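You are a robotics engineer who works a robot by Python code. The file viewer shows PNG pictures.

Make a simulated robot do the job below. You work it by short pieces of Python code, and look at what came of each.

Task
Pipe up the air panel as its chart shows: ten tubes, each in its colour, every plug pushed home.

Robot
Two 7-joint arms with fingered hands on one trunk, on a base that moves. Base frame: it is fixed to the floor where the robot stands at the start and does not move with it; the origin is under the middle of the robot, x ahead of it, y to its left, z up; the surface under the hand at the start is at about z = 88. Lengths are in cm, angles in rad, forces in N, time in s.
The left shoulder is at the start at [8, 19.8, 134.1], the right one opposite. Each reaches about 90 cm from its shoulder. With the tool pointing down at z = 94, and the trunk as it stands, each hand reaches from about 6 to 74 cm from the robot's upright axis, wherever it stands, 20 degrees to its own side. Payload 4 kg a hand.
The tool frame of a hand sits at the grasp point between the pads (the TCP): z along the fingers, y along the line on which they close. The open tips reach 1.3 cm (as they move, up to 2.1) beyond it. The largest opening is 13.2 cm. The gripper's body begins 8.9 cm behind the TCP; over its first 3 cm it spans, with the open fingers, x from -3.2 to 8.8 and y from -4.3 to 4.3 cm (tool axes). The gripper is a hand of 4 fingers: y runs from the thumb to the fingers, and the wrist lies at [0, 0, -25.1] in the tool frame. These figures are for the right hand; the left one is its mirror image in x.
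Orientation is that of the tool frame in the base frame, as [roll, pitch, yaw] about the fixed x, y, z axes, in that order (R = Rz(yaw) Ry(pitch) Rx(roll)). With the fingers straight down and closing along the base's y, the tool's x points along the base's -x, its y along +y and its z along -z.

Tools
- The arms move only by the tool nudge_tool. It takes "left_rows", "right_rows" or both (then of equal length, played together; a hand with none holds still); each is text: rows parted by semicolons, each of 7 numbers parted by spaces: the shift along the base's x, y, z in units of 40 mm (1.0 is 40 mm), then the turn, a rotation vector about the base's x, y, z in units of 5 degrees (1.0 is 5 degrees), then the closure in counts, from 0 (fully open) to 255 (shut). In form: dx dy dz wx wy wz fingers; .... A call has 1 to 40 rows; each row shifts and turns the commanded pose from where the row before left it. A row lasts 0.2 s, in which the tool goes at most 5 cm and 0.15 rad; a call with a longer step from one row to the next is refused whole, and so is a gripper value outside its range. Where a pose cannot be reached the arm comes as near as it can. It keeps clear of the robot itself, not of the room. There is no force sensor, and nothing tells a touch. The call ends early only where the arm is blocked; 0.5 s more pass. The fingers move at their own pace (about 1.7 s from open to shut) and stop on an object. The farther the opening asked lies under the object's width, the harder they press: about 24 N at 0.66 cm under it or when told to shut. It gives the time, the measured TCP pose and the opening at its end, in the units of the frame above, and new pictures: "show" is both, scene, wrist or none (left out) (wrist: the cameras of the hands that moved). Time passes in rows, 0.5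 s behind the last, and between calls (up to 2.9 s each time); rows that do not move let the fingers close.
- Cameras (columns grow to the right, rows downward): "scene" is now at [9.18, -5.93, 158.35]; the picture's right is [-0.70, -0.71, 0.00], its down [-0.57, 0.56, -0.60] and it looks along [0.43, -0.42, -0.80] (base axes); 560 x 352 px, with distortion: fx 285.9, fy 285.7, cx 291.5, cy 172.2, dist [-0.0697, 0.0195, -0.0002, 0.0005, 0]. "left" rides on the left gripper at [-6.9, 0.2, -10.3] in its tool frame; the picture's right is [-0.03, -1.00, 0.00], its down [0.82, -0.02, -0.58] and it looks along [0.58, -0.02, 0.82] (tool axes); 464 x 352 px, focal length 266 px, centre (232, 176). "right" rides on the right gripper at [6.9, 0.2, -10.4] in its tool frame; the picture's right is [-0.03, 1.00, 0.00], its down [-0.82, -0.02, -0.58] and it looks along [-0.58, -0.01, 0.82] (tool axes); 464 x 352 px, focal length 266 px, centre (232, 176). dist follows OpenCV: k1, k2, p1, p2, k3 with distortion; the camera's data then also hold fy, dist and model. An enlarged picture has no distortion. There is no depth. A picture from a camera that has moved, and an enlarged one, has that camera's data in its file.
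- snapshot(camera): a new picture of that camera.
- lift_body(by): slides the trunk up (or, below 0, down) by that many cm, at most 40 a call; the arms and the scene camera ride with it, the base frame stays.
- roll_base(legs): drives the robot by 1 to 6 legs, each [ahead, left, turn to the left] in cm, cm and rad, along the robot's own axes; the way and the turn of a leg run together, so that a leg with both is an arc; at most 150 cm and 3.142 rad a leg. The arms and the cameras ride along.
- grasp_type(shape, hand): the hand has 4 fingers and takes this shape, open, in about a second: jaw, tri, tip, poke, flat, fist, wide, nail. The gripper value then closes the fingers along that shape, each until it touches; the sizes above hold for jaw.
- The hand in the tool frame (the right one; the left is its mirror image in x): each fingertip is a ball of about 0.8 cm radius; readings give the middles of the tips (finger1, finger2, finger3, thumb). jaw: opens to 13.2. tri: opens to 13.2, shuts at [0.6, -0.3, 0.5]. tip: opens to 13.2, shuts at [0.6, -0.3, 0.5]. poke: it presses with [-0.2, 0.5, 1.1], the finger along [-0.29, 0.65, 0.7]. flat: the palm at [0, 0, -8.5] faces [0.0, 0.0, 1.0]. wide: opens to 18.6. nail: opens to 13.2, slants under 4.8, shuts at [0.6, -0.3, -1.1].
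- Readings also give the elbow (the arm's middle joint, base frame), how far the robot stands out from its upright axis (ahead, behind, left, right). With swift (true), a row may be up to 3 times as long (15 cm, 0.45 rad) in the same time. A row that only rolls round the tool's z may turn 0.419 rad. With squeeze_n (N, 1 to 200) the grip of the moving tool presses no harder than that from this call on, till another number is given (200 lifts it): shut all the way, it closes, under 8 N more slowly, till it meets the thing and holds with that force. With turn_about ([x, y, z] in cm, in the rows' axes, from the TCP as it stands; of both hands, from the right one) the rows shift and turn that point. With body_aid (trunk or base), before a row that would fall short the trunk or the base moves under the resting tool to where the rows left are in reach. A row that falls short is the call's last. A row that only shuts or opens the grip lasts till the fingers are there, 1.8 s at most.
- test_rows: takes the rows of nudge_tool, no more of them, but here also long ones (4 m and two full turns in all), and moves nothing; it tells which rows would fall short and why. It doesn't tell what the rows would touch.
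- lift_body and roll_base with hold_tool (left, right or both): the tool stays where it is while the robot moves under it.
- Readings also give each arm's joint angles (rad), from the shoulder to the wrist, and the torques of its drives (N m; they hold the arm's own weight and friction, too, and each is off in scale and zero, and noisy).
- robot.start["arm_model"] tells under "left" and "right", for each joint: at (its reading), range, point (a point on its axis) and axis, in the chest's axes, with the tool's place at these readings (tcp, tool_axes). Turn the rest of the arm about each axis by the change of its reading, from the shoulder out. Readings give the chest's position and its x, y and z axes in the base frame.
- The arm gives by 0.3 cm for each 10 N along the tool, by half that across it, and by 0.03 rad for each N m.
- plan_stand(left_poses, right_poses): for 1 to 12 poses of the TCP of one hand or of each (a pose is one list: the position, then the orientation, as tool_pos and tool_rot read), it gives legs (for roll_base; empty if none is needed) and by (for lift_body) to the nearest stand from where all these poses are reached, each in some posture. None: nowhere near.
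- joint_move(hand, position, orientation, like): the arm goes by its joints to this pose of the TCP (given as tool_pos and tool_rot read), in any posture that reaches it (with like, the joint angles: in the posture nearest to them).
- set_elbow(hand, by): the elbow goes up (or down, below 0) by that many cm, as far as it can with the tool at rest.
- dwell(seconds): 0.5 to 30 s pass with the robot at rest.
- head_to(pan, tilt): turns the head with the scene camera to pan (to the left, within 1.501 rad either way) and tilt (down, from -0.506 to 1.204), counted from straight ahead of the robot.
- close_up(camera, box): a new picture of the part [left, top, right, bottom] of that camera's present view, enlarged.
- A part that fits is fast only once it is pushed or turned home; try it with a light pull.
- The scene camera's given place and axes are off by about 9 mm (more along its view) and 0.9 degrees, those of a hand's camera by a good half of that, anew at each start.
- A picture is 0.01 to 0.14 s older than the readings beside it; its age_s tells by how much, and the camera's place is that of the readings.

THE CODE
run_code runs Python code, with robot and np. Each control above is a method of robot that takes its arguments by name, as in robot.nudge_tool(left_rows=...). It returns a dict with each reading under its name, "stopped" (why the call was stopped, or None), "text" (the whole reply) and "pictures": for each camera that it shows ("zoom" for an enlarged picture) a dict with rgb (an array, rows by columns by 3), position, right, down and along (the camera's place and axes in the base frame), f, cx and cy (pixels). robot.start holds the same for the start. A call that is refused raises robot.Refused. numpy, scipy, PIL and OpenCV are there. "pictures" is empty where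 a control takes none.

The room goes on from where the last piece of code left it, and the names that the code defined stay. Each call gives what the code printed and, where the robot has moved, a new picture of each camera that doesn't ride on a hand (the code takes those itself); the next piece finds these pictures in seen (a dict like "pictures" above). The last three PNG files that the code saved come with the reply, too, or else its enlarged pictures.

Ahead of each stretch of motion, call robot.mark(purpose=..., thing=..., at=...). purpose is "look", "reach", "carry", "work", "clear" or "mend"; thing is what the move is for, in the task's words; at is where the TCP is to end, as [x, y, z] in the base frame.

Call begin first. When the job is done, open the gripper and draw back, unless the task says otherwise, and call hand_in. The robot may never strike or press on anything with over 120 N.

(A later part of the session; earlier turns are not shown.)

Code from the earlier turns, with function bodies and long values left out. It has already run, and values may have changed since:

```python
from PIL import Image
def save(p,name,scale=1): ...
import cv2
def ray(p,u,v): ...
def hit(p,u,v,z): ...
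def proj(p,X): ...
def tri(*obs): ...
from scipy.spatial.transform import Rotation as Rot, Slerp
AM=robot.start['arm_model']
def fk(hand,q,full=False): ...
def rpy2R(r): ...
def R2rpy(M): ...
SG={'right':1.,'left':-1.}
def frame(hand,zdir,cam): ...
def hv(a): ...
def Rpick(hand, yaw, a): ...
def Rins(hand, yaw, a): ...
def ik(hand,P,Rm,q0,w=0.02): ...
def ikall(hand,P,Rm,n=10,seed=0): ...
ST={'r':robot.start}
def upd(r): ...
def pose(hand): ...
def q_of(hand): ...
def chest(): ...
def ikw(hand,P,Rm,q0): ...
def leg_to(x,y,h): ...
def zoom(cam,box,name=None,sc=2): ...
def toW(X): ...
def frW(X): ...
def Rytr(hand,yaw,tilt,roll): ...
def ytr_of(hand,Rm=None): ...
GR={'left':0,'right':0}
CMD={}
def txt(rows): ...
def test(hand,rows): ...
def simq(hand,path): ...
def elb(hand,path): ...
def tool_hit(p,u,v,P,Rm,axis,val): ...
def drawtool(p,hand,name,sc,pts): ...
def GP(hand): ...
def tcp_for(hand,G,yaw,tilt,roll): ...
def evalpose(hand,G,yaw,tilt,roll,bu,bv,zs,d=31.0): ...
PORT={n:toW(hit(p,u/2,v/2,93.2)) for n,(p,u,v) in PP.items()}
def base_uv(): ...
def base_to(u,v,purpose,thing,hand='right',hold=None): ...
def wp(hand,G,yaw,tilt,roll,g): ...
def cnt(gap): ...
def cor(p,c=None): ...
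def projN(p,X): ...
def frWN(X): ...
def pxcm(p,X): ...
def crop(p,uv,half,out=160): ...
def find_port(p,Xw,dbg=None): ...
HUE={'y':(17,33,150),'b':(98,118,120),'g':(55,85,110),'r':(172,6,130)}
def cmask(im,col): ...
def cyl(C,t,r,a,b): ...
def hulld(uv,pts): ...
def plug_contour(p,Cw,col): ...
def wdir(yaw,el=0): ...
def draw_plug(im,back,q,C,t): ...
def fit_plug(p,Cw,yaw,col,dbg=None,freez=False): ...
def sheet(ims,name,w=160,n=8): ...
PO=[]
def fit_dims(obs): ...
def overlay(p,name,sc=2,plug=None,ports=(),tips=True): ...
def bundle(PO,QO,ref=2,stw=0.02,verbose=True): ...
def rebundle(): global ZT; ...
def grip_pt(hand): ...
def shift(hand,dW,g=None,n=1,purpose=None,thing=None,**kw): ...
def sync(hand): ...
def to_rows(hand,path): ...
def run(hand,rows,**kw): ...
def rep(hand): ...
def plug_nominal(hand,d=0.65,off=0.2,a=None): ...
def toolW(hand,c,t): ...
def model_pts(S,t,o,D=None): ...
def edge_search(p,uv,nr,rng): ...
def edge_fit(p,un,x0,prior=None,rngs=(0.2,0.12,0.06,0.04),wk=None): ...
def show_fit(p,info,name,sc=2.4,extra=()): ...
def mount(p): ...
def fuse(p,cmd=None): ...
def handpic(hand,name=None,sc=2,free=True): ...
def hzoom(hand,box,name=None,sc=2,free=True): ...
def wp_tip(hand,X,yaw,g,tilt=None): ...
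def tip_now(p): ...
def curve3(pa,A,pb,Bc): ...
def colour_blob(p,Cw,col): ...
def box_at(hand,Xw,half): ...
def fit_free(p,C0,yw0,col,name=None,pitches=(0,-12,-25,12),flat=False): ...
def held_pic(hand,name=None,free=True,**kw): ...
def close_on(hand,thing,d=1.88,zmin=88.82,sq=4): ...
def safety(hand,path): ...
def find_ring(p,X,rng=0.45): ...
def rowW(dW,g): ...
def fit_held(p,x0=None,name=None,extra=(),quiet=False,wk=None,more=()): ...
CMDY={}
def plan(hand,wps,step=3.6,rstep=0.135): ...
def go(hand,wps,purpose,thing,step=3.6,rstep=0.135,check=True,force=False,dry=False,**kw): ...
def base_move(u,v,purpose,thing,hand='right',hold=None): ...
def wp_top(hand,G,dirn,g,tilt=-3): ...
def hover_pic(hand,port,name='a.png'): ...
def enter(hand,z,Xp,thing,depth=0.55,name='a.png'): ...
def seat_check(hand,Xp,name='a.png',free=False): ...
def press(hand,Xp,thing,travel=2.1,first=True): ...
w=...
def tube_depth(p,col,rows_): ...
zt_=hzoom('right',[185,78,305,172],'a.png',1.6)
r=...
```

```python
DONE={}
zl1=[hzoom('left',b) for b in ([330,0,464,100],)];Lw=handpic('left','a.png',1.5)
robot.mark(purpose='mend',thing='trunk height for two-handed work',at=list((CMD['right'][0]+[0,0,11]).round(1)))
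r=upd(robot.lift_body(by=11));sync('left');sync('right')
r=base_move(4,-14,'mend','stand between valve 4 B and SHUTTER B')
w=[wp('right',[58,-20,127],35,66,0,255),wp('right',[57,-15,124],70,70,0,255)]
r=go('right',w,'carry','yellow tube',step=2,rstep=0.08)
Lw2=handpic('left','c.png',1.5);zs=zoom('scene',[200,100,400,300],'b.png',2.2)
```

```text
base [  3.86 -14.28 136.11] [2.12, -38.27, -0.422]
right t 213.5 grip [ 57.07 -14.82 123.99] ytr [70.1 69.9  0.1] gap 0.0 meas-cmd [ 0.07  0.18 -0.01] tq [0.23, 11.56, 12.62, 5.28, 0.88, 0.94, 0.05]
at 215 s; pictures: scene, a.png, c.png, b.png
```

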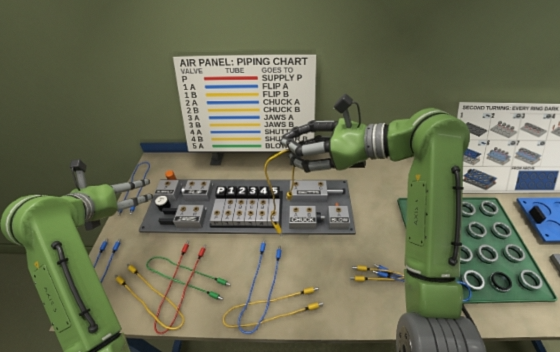

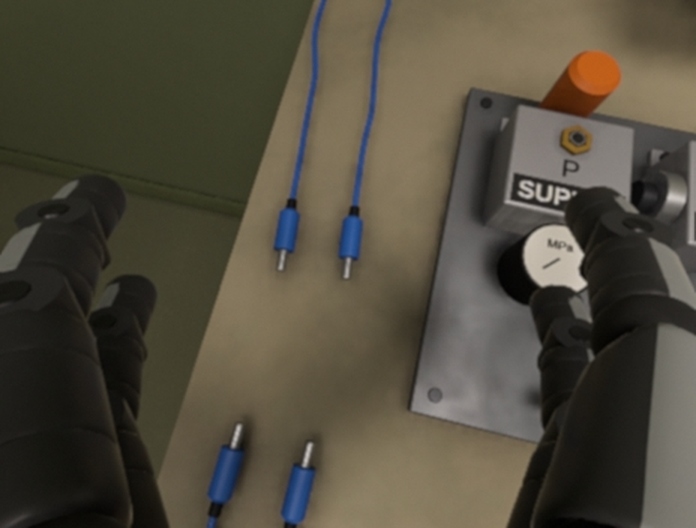

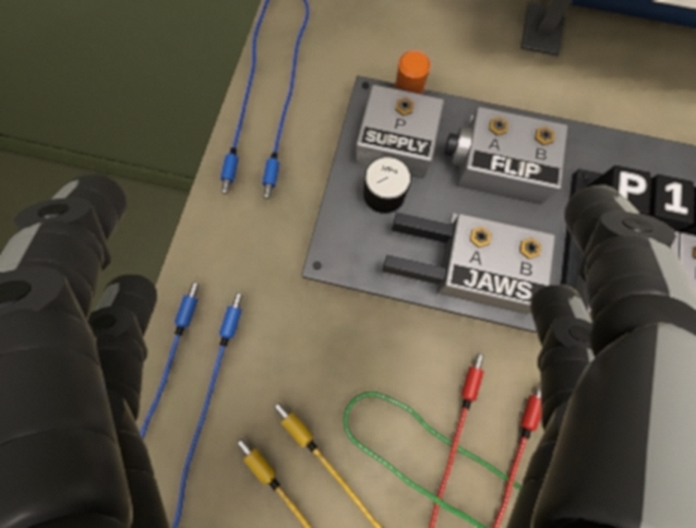

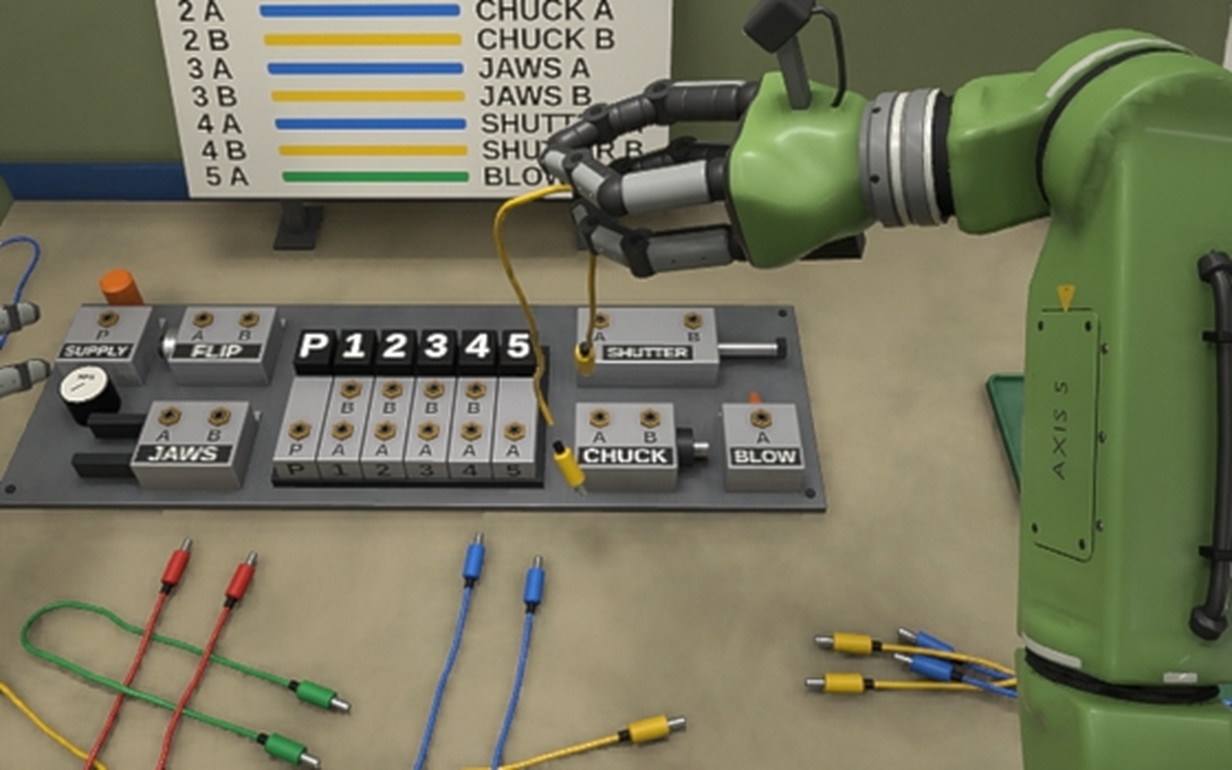

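```python
import inspect
names=[k for k,v in globals().items() if inspect.isfunction(v)]
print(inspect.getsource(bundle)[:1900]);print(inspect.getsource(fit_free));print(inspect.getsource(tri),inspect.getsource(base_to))
Sx=robot.snapshot(camera='scene')['pictures']['scene'];save(Sx,'a.png',2)
Lx=handpic('left','b.png',2);Rx=handpic('right','c.png',2)
rep('left');rep('right');print(q_of('left'),q_of('right'))
```

```text
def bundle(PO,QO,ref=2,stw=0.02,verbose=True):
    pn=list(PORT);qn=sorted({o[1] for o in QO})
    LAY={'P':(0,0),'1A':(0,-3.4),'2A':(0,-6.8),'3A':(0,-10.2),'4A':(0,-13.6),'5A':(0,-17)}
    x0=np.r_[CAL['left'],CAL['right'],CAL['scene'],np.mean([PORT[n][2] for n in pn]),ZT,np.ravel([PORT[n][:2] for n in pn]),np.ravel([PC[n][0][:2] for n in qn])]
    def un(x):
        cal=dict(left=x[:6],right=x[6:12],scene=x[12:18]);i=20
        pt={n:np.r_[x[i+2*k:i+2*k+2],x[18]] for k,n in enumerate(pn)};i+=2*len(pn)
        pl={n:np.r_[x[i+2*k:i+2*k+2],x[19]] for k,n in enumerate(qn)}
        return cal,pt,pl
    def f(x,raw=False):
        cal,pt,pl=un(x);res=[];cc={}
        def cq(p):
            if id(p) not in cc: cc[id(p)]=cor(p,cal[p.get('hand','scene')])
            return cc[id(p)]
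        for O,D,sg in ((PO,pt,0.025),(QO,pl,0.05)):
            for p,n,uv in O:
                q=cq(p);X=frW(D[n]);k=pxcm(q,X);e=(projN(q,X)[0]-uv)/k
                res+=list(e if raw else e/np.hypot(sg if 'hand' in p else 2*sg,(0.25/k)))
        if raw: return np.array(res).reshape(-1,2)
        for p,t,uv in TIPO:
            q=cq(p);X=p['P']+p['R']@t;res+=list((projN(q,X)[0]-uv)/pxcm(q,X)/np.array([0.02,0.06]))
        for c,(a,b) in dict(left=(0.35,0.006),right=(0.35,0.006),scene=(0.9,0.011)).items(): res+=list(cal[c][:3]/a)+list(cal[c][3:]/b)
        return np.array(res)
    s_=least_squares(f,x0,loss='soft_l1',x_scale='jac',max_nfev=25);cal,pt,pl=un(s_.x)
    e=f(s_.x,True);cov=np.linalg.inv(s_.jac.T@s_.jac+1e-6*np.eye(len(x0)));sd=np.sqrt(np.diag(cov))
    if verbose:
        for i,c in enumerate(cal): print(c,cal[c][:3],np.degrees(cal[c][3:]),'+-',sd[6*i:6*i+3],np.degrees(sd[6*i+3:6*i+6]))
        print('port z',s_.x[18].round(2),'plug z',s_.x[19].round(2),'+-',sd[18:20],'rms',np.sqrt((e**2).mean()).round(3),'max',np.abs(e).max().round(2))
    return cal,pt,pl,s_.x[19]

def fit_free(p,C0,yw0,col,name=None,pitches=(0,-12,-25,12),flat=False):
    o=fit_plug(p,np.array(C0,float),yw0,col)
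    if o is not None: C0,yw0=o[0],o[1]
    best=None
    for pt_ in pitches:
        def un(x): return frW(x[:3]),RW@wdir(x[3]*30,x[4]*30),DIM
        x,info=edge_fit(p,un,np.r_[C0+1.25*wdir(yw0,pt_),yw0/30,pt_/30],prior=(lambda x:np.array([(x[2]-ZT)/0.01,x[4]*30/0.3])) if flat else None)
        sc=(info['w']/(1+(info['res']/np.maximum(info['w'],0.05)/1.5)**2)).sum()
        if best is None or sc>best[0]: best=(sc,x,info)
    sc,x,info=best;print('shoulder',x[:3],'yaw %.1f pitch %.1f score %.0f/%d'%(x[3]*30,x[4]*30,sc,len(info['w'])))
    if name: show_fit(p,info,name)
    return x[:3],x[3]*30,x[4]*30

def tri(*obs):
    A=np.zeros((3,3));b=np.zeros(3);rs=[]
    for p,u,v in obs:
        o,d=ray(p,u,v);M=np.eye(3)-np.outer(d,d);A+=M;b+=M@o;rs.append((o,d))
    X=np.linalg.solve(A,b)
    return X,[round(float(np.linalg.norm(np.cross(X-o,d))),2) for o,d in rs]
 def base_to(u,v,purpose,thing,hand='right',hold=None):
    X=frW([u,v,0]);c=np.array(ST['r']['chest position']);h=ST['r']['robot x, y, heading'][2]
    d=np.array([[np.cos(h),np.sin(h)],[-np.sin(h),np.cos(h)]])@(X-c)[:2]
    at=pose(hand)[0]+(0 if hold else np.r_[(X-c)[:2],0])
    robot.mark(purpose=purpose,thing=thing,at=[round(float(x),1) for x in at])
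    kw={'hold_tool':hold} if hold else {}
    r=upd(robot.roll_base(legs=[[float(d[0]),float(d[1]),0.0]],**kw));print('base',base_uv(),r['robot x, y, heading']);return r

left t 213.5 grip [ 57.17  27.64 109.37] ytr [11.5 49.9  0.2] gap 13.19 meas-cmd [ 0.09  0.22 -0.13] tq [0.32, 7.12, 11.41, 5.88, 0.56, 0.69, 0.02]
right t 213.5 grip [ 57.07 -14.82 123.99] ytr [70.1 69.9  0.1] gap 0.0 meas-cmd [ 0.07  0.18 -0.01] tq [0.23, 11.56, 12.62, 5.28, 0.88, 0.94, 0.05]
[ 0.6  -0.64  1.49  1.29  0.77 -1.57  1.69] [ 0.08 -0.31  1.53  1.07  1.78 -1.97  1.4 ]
at 220 s; pictures: a.png, b.png, c.png
```

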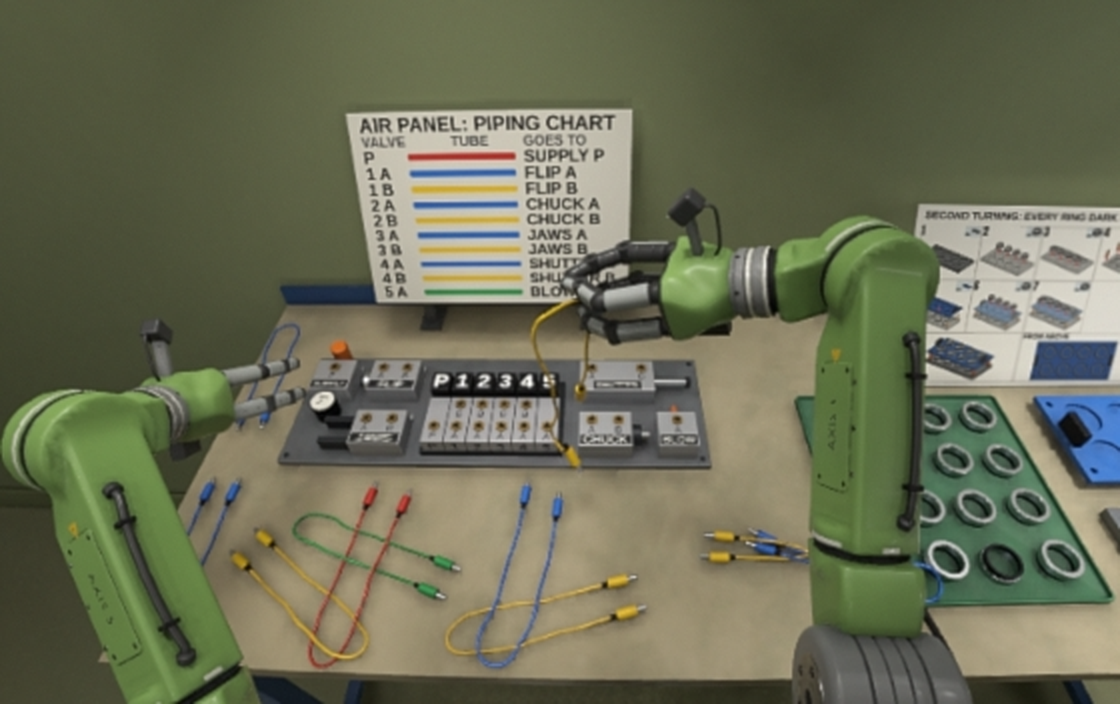

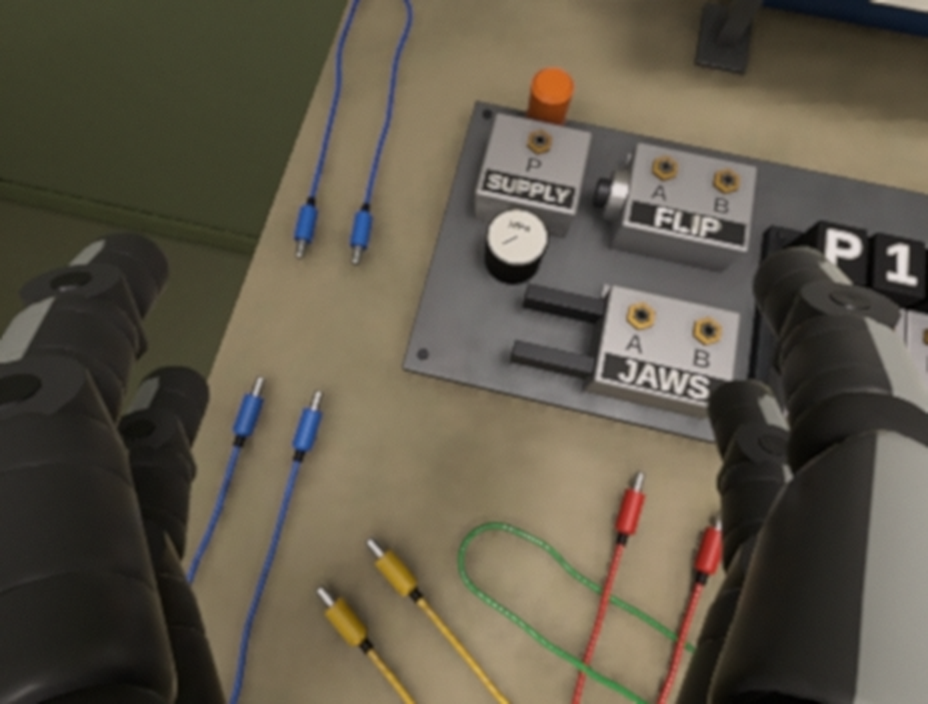

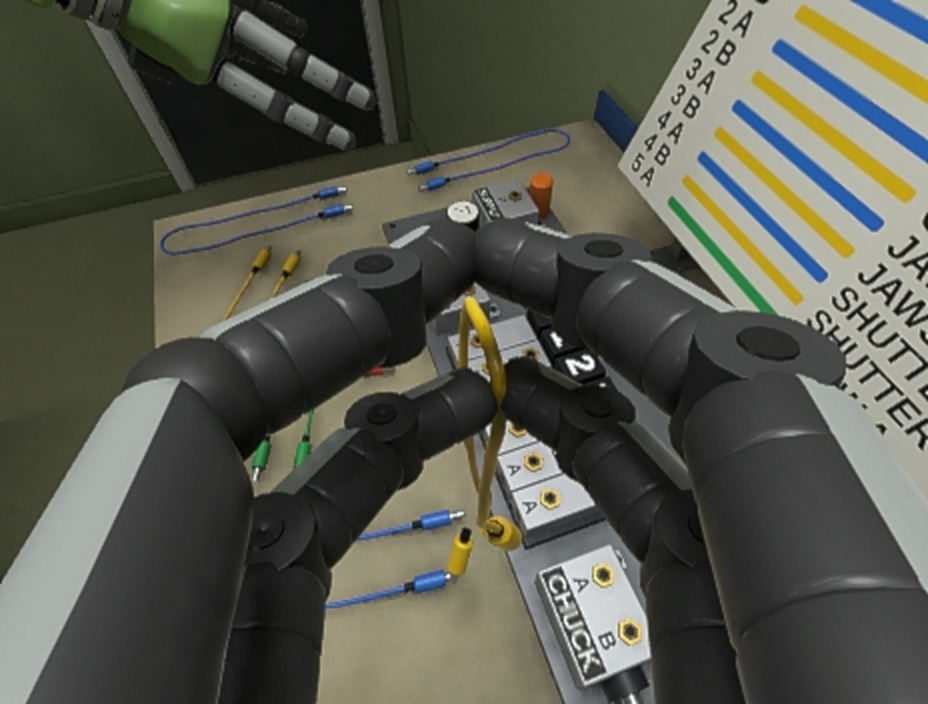

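```python
zs=zoom('scene',[255,180,320,240],'a.png',2);zr=hzoom('right',[215,250,275,300],'b.png',2)
print(zs['rgb'].shape,zr['rgb'].shape)
ZLs=[hzoom('left',b) for b in ([240,50,320,110],[310,55,390,115],[295,130,375,190])]
dbg=[];newPO=[]
for p in ZLs+[Lw2,zl1[0]]:
    for n in PORT:
        try: uv=find_port(p,PORT[n],dbg)
        except Exception as e: uv=None
        if uv is not None:
            q=cor(p);X=frW(PORT[n]);print(n,((uv-projN(q,X)[0])/pxcm(q,X)).round(2),p['position'].round(0));newPO.append((p,n,uv))
sheet(dbg,'c.png')
```

```text
(350, 560, 3) (352, 464, 3)
SUP [-0.07  0.2 ] [ 65. -21. 123.]
FA [-0.08  0.2 ] [ 65. -21. 123.]
FB [-0.07  0.2 ] [ 65. -21. 123.]
JA [-0.15  0.15] [ 65. -21. 123.]
JB [-0.14  0.17] [ 65. -21. 123.]
SUP [-0.06  0.2 ] [ 65. -21. 123.]
FA [-0.08  0.19] [ 65. -21. 123.]
FB [-0.07  0.22] [ 65. -21. 123.]
JA [-0.15  0.15] [ 65. -21. 123.]
JB [-0.13  0.17] [ 65. -21. 123.]
SUP [-0.19  0.22] [ 77. -16. 112.]
at 226 s; pictures: a.png, b.png, c.png
```

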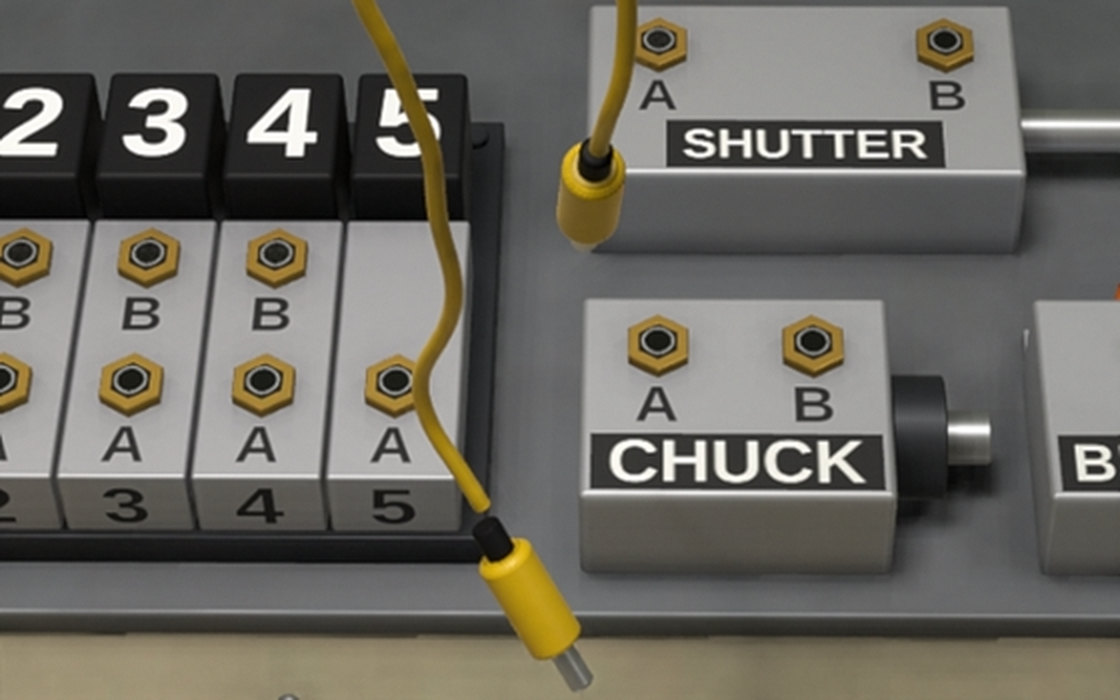

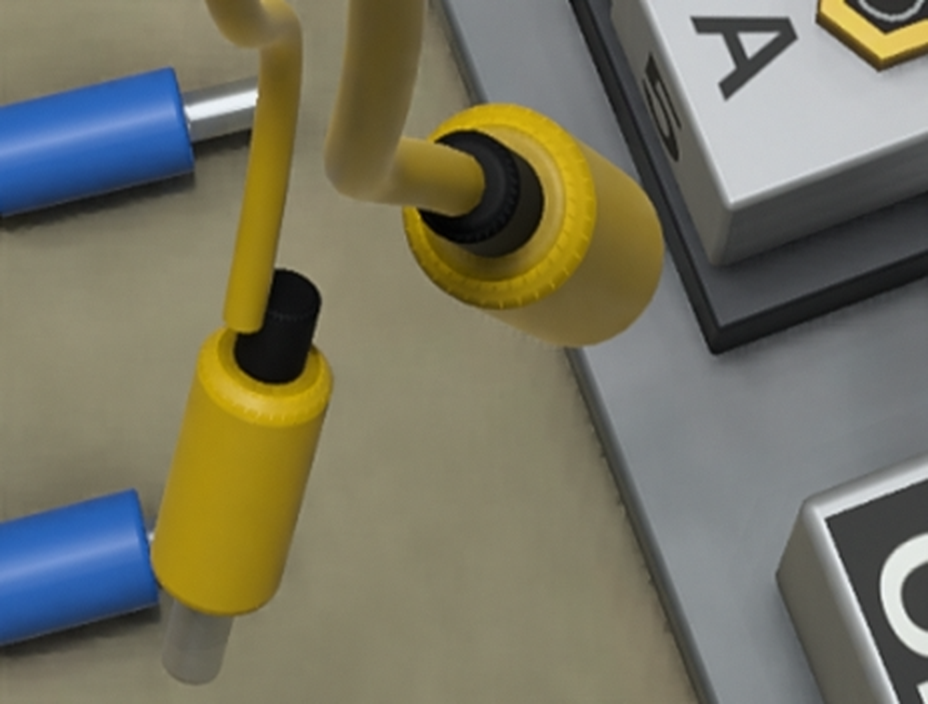

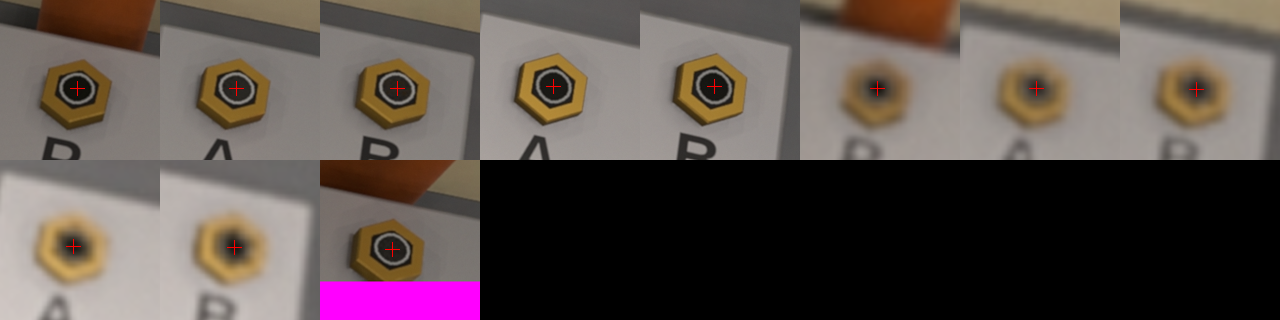

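```python
ims=[];ZS=[]
for i in range(4):
    a=zoom('scene',[265,185,315,240]);b=hzoom('right',[215,250,275,300]);ZS.append((a,b))
    ims.append(np.hstack([cv2.resize(np.asarray(a['rgb']).astype(np.uint8),(400,250)),cv2.resize(np.asarray(b['rgb']).astype(np.uint8),(330,250))]))
Image.fromarray(np.vstack([np.hstack(ims[:2]),np.hstack(ims[2:])])).save('a.png')
```

```text
at 228 s; pictures: a.png
```

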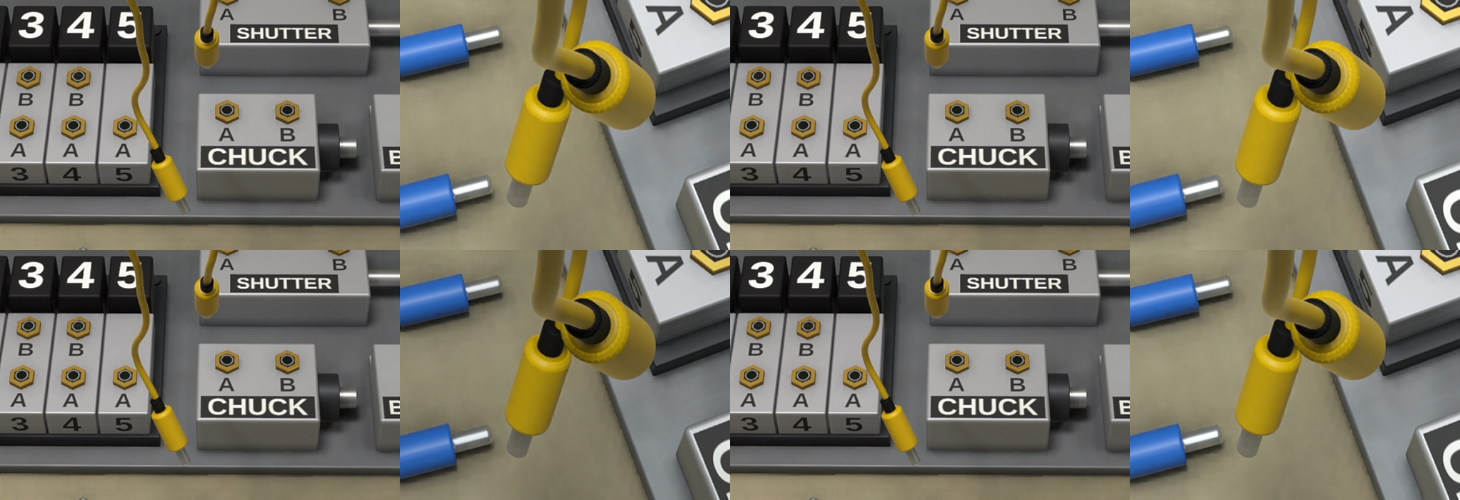

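```python
ims=[];ZS=[]
for i in range(6):
    a=zoom('scene',[265,185,315,240]);b=hzoom('right',[205,240,285,310]);ZS.append((a,b))
    ims.append(np.hstack([cv2.resize(np.asarray(a['rgb']).astype(np.uint8),(400,250)),cv2.resize(np.asarray(b['rgb']).astype(np.uint8),(330,250))]))
    if i<5: upd(robot.dwell(seconds=0.5))
Image.fromarray(np.vstack([np.hstack(ims[:2]),np.hstack(ims[2:4]),np.hstack(ims[4:])])).save('a.png');print(ST['r']['t'])
```

```text
235.9
at 236 s; pictures: scene, a.png
```

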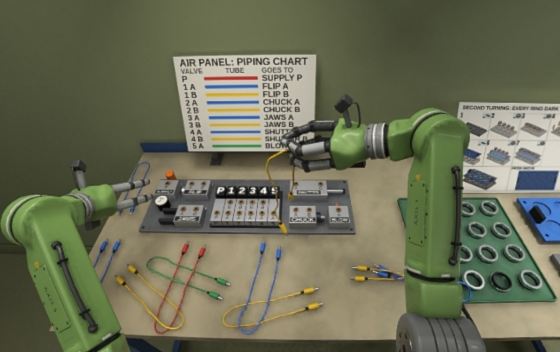

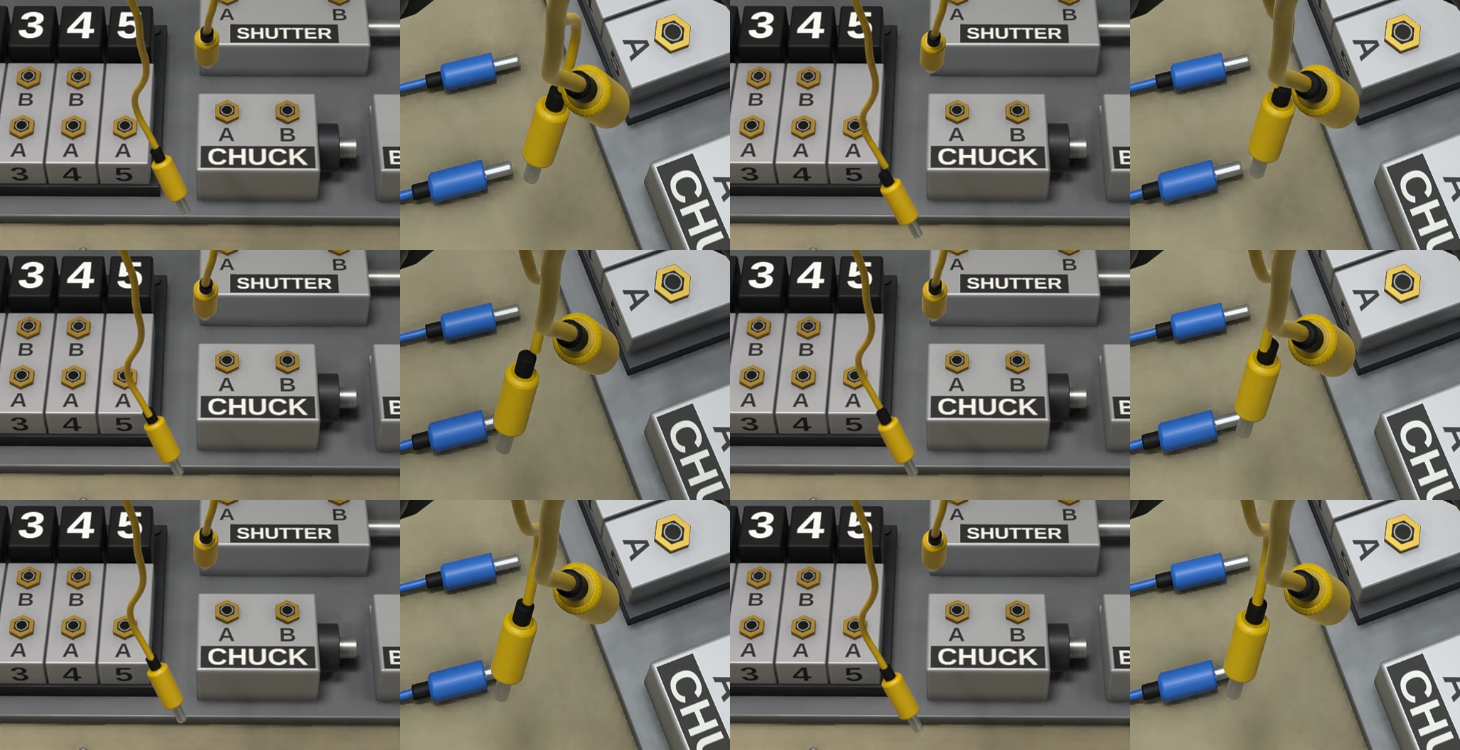

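```python
def blobs(p,col,kpx):
    m=cmask(np.asarray(p['rgb']).astype(np.uint8),col);m=cv2.morphologyEx(m,cv2.MORPH_CLOSE,np.ones((3,3),np.uint8));k=int(0.75*kpx)|1
    core=cv2.morphologyEx(m,cv2.MORPH_OPEN,cv2.getStructuringElement(cv2.MORPH_ELLIPSE,(k,k)))
    n,lab,stt,cen=cv2.connectedComponentsWithStats(core);return [(cen[i]+0.5,stt[i,4]) for i in range(1,n)]
for a,b in ZS:
    qa,qb=cor(a),cor(b);X=frW([57,-13,104])
    A_b=sorted(blobs(a,'yellow' if 'yellow' in HUE else 'y',pxcm(qa,X)),key=lambda x:-x[1])[:2];B_b=sorted(blobs(b,'yellow' if 'yellow' in HUE else 'y',pxcm(qb,X)),key=lambda x:-x[1])[:2]
    A_b.sort(key=lambda x:-x[0][1]);B_b.sort(key=lambda x:x[0][0])
    if len(B_b)==2: print([ (toW(tri((qa,*u[0]),(qb,*v[0]))[0]),tri((qa,*u[0]),(qb,*v[0]))[1]) for u,v in zip(A_b,B_b)])
print(HUE)
PO+= [o for o in newPO if o[0] is not Lw2]
rebundle();ZT=88.66
print({k:v.round(2) for k,v in PORT.items()})
Lx=handpic('left');overlay(Lx,'a.png',2.5);print(ST['r']['left_fingertips'],ST['r']['right_fingertips'])
```

```text
[(array([ 58.07, -12.39,  97.77]), [0.08, 0.08]), (array([ 59.33, -14.53, 108.05]), [0.09, 0.09])]
[(array([ 58.04, -12.  ,  95.57]), [0.28, 0.28]), (array([ 59.44, -14.31, 107.55]), [0.01, 0.01])]
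[(array([ 56.89, -12.35,  98.17]), [0.44, 0.44]), (array([ 59.09, -14.41, 108.29]), [0.08, 0.08])]
[(array([ 57.39, -12.22,  97.55]), [0.08, 0.08]), (array([ 59.3 , -14.38, 107.93]), [0.04, 0.04])]
[(array([ 56.78, -12.46,  98.74]), [0.36, 0.36]), (array([ 59.08, -14.44, 108.32]), [0.08, 0.08])]
[(array([ 56.87, -12.48,  97.73]), [0.08, 0.08]), (array([ 59.14, -14.38, 108.1 ]), [0.04, 0.04])]
{'y': (17, 33, 150), 'b': (98, 118, 120), 'g': (55, 85, 110), 'r': (172, 6, 130)}
left [ 0.09 -0.31 -0.12] [ 0.09 -0.16 -0.3 ] +- [0.13 0.12 0.09] [0.15 0.18 0.19]
right [-0.14 -0.13  0.75] [ 0.21 -0.28 -0.25] +- [0.02 0.03 0.04] [0.07 0.05 0.05]
scene [ 0.98 -0.26 -1.5 ] [-0.1  -0.49  0.4 ] +- [0.12 0.12 0.06] [0.07 0.07 0.04]
port z 93.13 plug z 88.81 +- [0.04 0.06] rms 0.022 max 0.13
{'SUP': array([77.67, 26.82, 93.13]), 'FA': array([77.59, 18.51, 93.13]), 'FB': array([77.55, 14.5 , 93.13]), 'JA': array([67.18, 18.66, 93.13]), 'JB': array([67.13, 14.66, 93.13]), 'P': array([65.74,  7.99, 93.13]), '1A': array([65.7 ,  4.59, 93.13]), '2A': array([65.65,  1.2 , 93.13]), '3A': array([65.61, -2.21, 93.13]), '4A': array([65.57, -5.61, 93.13]), '5A': array([65.53, -9.01, 93.13]), '1B': array([69.81,  4.53, 93.13]), '2B': array([69.75,  1.14, 93.13]), '3B': array([69.72, -2.27, 93.13]), '4B': array([69.66, -5.66, 93.13]), 'SA': array([ 77.11, -15.85,  93.13]), 'SB': array([ 77.03, -23.86,  93.13]), 'CA': array([ 66.75, -15.72,  93.13]), 'CB': array([ 66.69, -19.72,  93.13]), 'BL': array([ 66.6 , -28.52,  93.13])}
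[[-1.73, 7.39, 0.56], [1.8, 7.37, 0.44], [1.79, -7.33, 0.53], [-1.8, -7.44, 0.55]] [[1.82, 0.74, 0.63], [-1.84, 1.13, 0.81], [-1.71, -0.17, 0.25], [1.9, -0.6, 0.49]]
at 236 s; pictures: a.png
```

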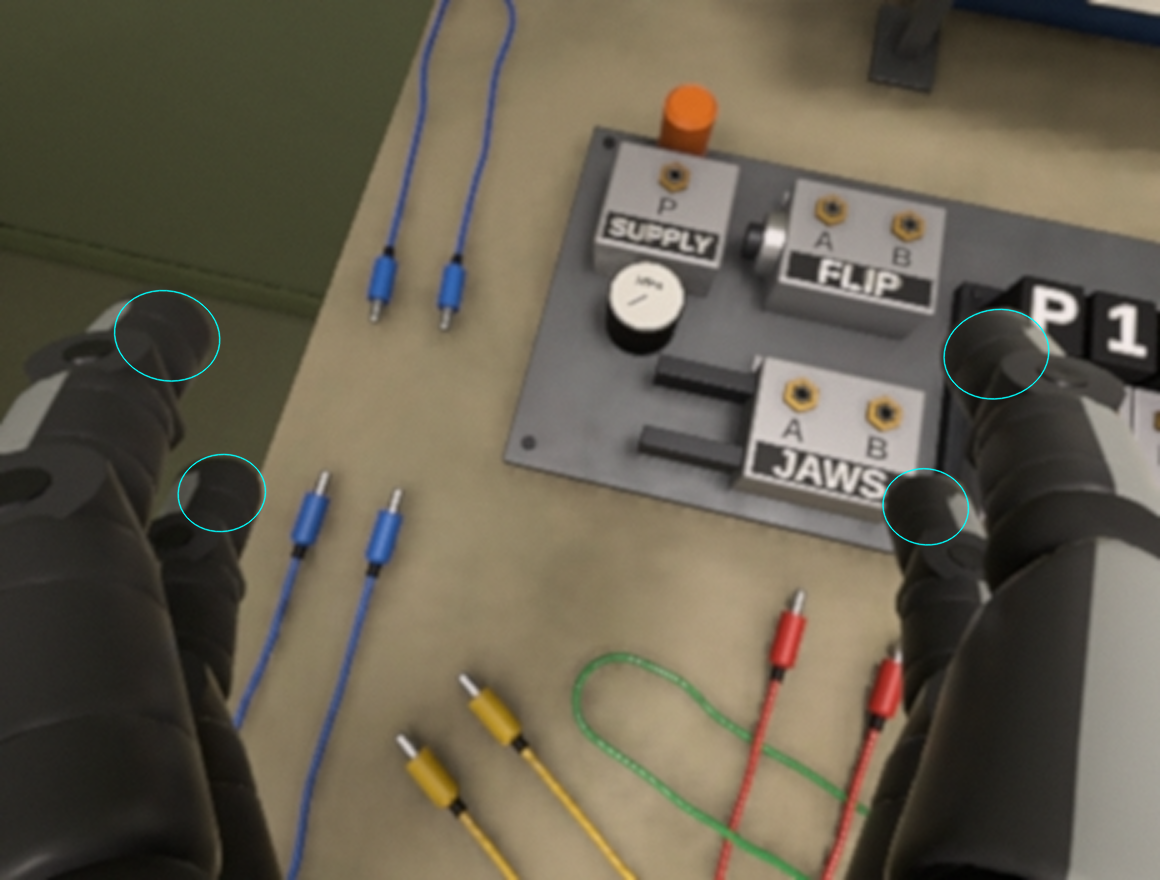

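```python
print(AM['left']['range'] if 'left' in AM else AM.keys(),SG)
def resample(hand,path,n,delay=0):
    P0,R0=CMD[hand];full=[(P0,R0,GR[hand])]+list(path);m=len(path);out=[(P0,R0,GR[hand])]*delay;k=n-delay
    sl=Slerp(np.arange(m+1),Rot.from_matrix(np.array([x[1] for x in full])));Ps=np.array([x[0] for x in full])
    for i in range(1,k+1):
        t=min(m,i*m/k);out.append((np.array([np.interp(t,np.arange(m+1),Ps[:,j]) for j in range(3)]),sl(t).as_matrix(),full[int(np.ceil(t-1e-9))][2]))
    return out
def segd(a,b,c,d):
    t=np.linspace(0,1,12)[:,None];return np.linalg.norm((a+(b-a)*t)[:,None]-(c+(d-c)*t)[None],axis=2).min()
def caps(hand,P,Rm):
    s=SG[hand];cam=P+Rm@np.array([6.9*s,0,-10.3])
    return [(P+Rm@np.array([0,0,-1.0]),P+Rm@np.array([0,0,-4.0]),3.0),(P-5*Rm[:,2],P-9*Rm[:,2],4.6),(P-10*Rm[:,2],P-27*Rm[:,2],4.8),(cam,cam-2*Rm[:,2],2.6)]
def handgap(pl,pr):
    return min(segd(a,b,c,d)-r1-r2 for a,b,r1 in caps('left',*pl[:2]) for c,d,r2 in caps('right',*pr[:2]))
def unsafe(hand,path):
    s_=safety(hand,path);bad=(s_[:,1]<2.5)|((np.hypot(s_[:,2],s_[:,3])<22.3)&(s_[:,2]<17))
    return bad.any() or s_[:,0].max()>63.5 or s_[:,5].max()>117,s_
def run2(rows,**kw):
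    n=len(rows['left'])
    for i in range(0,n,40):
        r=upd(robot.nudge_tool(**{h+'_rows':txt(rows[h][i:i+40]) for h in rows},**kw))
        for h in rows:
            P,Rm=CMD[h];GR[h]=int(rows[h][i:i+40][-1][6])
            for x in rows[h][i:i+40]: P=P+4*np.array(x[:3]);Rm=Rot.from_rotvec(np.array(x[3:6])*np.radians(5)).as_matrix()@Rm
            CMD[h]=(P,Rm)
        if r.get('stopped'): sync('left');sync('right');break
    return r
def go2(L,R_,purpose,thing,lead='left',step=3.6,rstep=0.135,dry=False,force=False,delay=(0,0),early=(0,0),**kw):
    W_={'left':L,'right':R_};paths={h:plan(h,W_[h],step,rstep) for h in W_};dl=dict(zip(('left','right'),delay));ea=dict(zip(('left','right'),early))
    n=max(len(paths[h])+dl[h]+ea[h] for h in paths)
    paths={h:resample(h,paths[h],n-ea[h],dl[h]) for h in paths};paths={h:paths[h]+[paths[h][-1]]*ea[h] for h in paths}
    gap=[handgap(a,b) for a,b in zip(paths['left'],paths['right'])];us={h:unsafe(h,paths[h]) for h in paths}
    dist=[np.linalg.norm(a[0]-b[0]) for a,b in zip(paths['left'],paths['right'])]
    if dry or ((any(u[0] for u in us.values()) or min(gap)<1.5) and not force):
        print('rows',n,'hand gap',np.round(gap[::max(1,n//8)]+gap[-1:]),'min %.1f'%min(gap),'tcp dist',np.round(dist[::max(1,n//8)]+dist[-1:]))
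        for h in us: s_=us[h][1];print(h,us[h][0],'D,out,ex,ey,ez,bend\n',np.r_[s_[::max(1,n//5)],s_[-1:]].round(0))
        return None
    rows={h:to_rows(h,paths[h]) for h in paths}
    t=robot.test_rows(**{h+'_rows':txt(rows[h][:40]) for h in rows})['text']
    if not t.startswith('every row is in reach'): print('TEST:',t);return None
    robot.mark(purpose=purpose,thing=thing,at=[round(float(x),1) for x in paths[lead][-1][0]])
    r=run2(rows,**kw)
    for h in W_: CMDY[h]=list(W_[h][-1][3:6]);rep(h)
    return r
sync('left')
Lw_=[wp('left',[53,8,108],-10,40,90,cnt(3)),wp('left',[49.5,-14.5,95],-30,24,180,cnt(3))]
pth=plan('left',Lw_);print(len(pth));print(simq('left',pth)[::4].round(2))
Rw_=[wp('right',grip_pt('right')+[-2.3,-6.7,-7.5],70,70,0,255)]
go2(Lw_,Rw_,'reach','x',dry=True)
```

```text
[[-1.8675, 1.8675], [-1.15192, 2.16421], [-0.45379, 1.65806], [0.03491, 2.56563], [-2.86234, 2.86234], [-2.86234, 2.86234], [-3.00197, 3.00197]] {'right': 1.0, 'left': -1.0}
30
[[ 0.58 -0.64  1.48  1.3   0.77 -1.58  1.65  0.  ]
 [ 0.49 -0.75  1.46  1.48  0.81 -1.69  1.26  0.  ]
 [ 0.37 -0.81  1.41  1.62  0.82 -1.78  0.88  0.  ]
 [ 0.21 -0.84  1.36  1.71  0.82 -1.87  0.52  0.  ]
 [ 0.04 -0.83  1.3   1.76  0.79 -1.94  0.18  0.  ]
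 [-0.14 -0.77  1.21  1.76  0.75 -1.98 -0.18  0.  ]
 [-0.32 -0.68  1.1   1.7   0.7  -1.98 -0.55  0.  ]
 [-0.46 -0.56  0.99  1.6   0.66 -1.96 -0.93  0.  ]]
rows 30 hand gap [35. 31. 25. 21. 18. 18. 17. 15. 14. 12. 12.] min 11.6 tcp dist [45. 41. 37. 33. 30. 27. 25. 24. 24. 25. 26.]
left True D,out,ex,ey,ez,bend
 [[ 34.   9.  15.  25. 108.  83.]
 [ 29.   6.  13.  22. 107.  89.]
 [ 27.   3.  11.  20. 107.  94.]
 [ 27.   2.   9.  20. 106.  95.]
 [ 31.   1.   9.  19. 106.  91.]
 [ 36.   2.  10.  19. 106.  88.]]
right False D,out,ex,ey,ez,bend
 [[ 37.  17.  24.  21. 112.  95.]
 [ 37.  16.  23.  22. 111.  96.]
 [ 37.  15.  22.  22. 110.  96.]
 [ 37.  13.  21.  22. 110.  97.]
 [ 37.  12.  20.  23. 109.  97.]
 [ 37.  12.  19.  23. 109.  98.]]
at 236 s; pictures: none, as the robot has not moved
```

```python
Lw_=[wp('left',[65,10,109],-5,36,80,cnt(3)),wp('left',[60,-6,102],-22,24,150,cnt(3)),wp('left',[54.3,-16.3,94],-30,20,180,cnt(3))]
Rw_=[wp('right',grip_pt('right')+[1.0,-6.7,-7.5],70,70,0,255)]
go2(Lw_,Rw_,'reach','x',dry=True,early=(0,14))
```

```text
rows 31 hand gap [35. 31. 26. 21. 18. 15. 15. 14. 12.  9.  8.  8.] min 8.5 tcp dist [45. 41. 38. 34. 31. 29. 26. 24. 22. 23. 26. 26.]
left True D,out,ex,ey,ez,bend
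 [[ 34.  10.  16.  25. 108.  83.]
 [ 37.  13.  20.  24. 109.  88.]
 [ 39.  15.  22.  21. 110.  94.]
 [ 39.  14.  22.  19. 110.  98.]
 [ 39.  12.  19.  17. 109.  98.]
 [ 42.   8.  15.  16. 108.  89.]
 [ 42.   8.  15.  16. 108.  89.]]
right False D,out,ex,ey,ez,bend
 [[ 38.  17.  24.  21. 112.  95.]
 [ 38.  15.  23.  22. 111.  95.]
 [ 40.  15.  22.  23. 110.  96.]
 [ 41.  14.  21.  23. 110.  96.]
 [ 41.  14.  21.  23. 110.  96.]
 [ 41.  14.  21.  23. 110.  96.]
 [ 41.  14.  21.  23. 110.  96.]]
at 236 s; pictures: none, as the robot has not moved
```

```python
base_move(3.9,-20.5,'carry','yellow tube')
g0=grip_pt('right');print(g0,grip_pt('left'))
Lw_=[wp('left',[65,6,109],-5,36,80,cnt(3)),wp('left',[60,-8,102],-22,24,150,cnt(3)),wp('left',[53.8,-16.0,94],-30,20,180,cnt(3))]
Rw_=[wp('right',[58.1,-21.5,116.5],70,70,0,255)]
r=go2(Lw_,Rw_,'reach','yellow plug',early=(0,14))
Lx=handpic('left','a.png',2);zs=zoom('scene',[230,150,350,270],'b.png',2);Rx=handpic('right','c.png',2)
```

```text
base [  3.73 -21.06 135.75] [-0.64, -43.95, -0.427]
[ 56.91 -21.64 124.02] [ 56.89  20.87 109.39]
left t 245.4 grip [ 53.88 -15.87  93.87] ytr [-29.9  19.8 179.7] gap 3.03 meas-cmd [ 0.07  0.12 -0.12] tq [0.97, 7.46, 11.17, 5.66, 0.36, 0.2, 0.09]
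right t 245.4 grip [ 58.08 -21.13 116.57] ytr [70.  70.   0.1] gap 0.0 meas-cmd [-0.02  0.37  0.07] tq [-0.24, 11.57, 12.46, 5.64, 0.9, 0.88, 0.02]
at 248 s; pictures: scene, a.png, b.png, c.png
```

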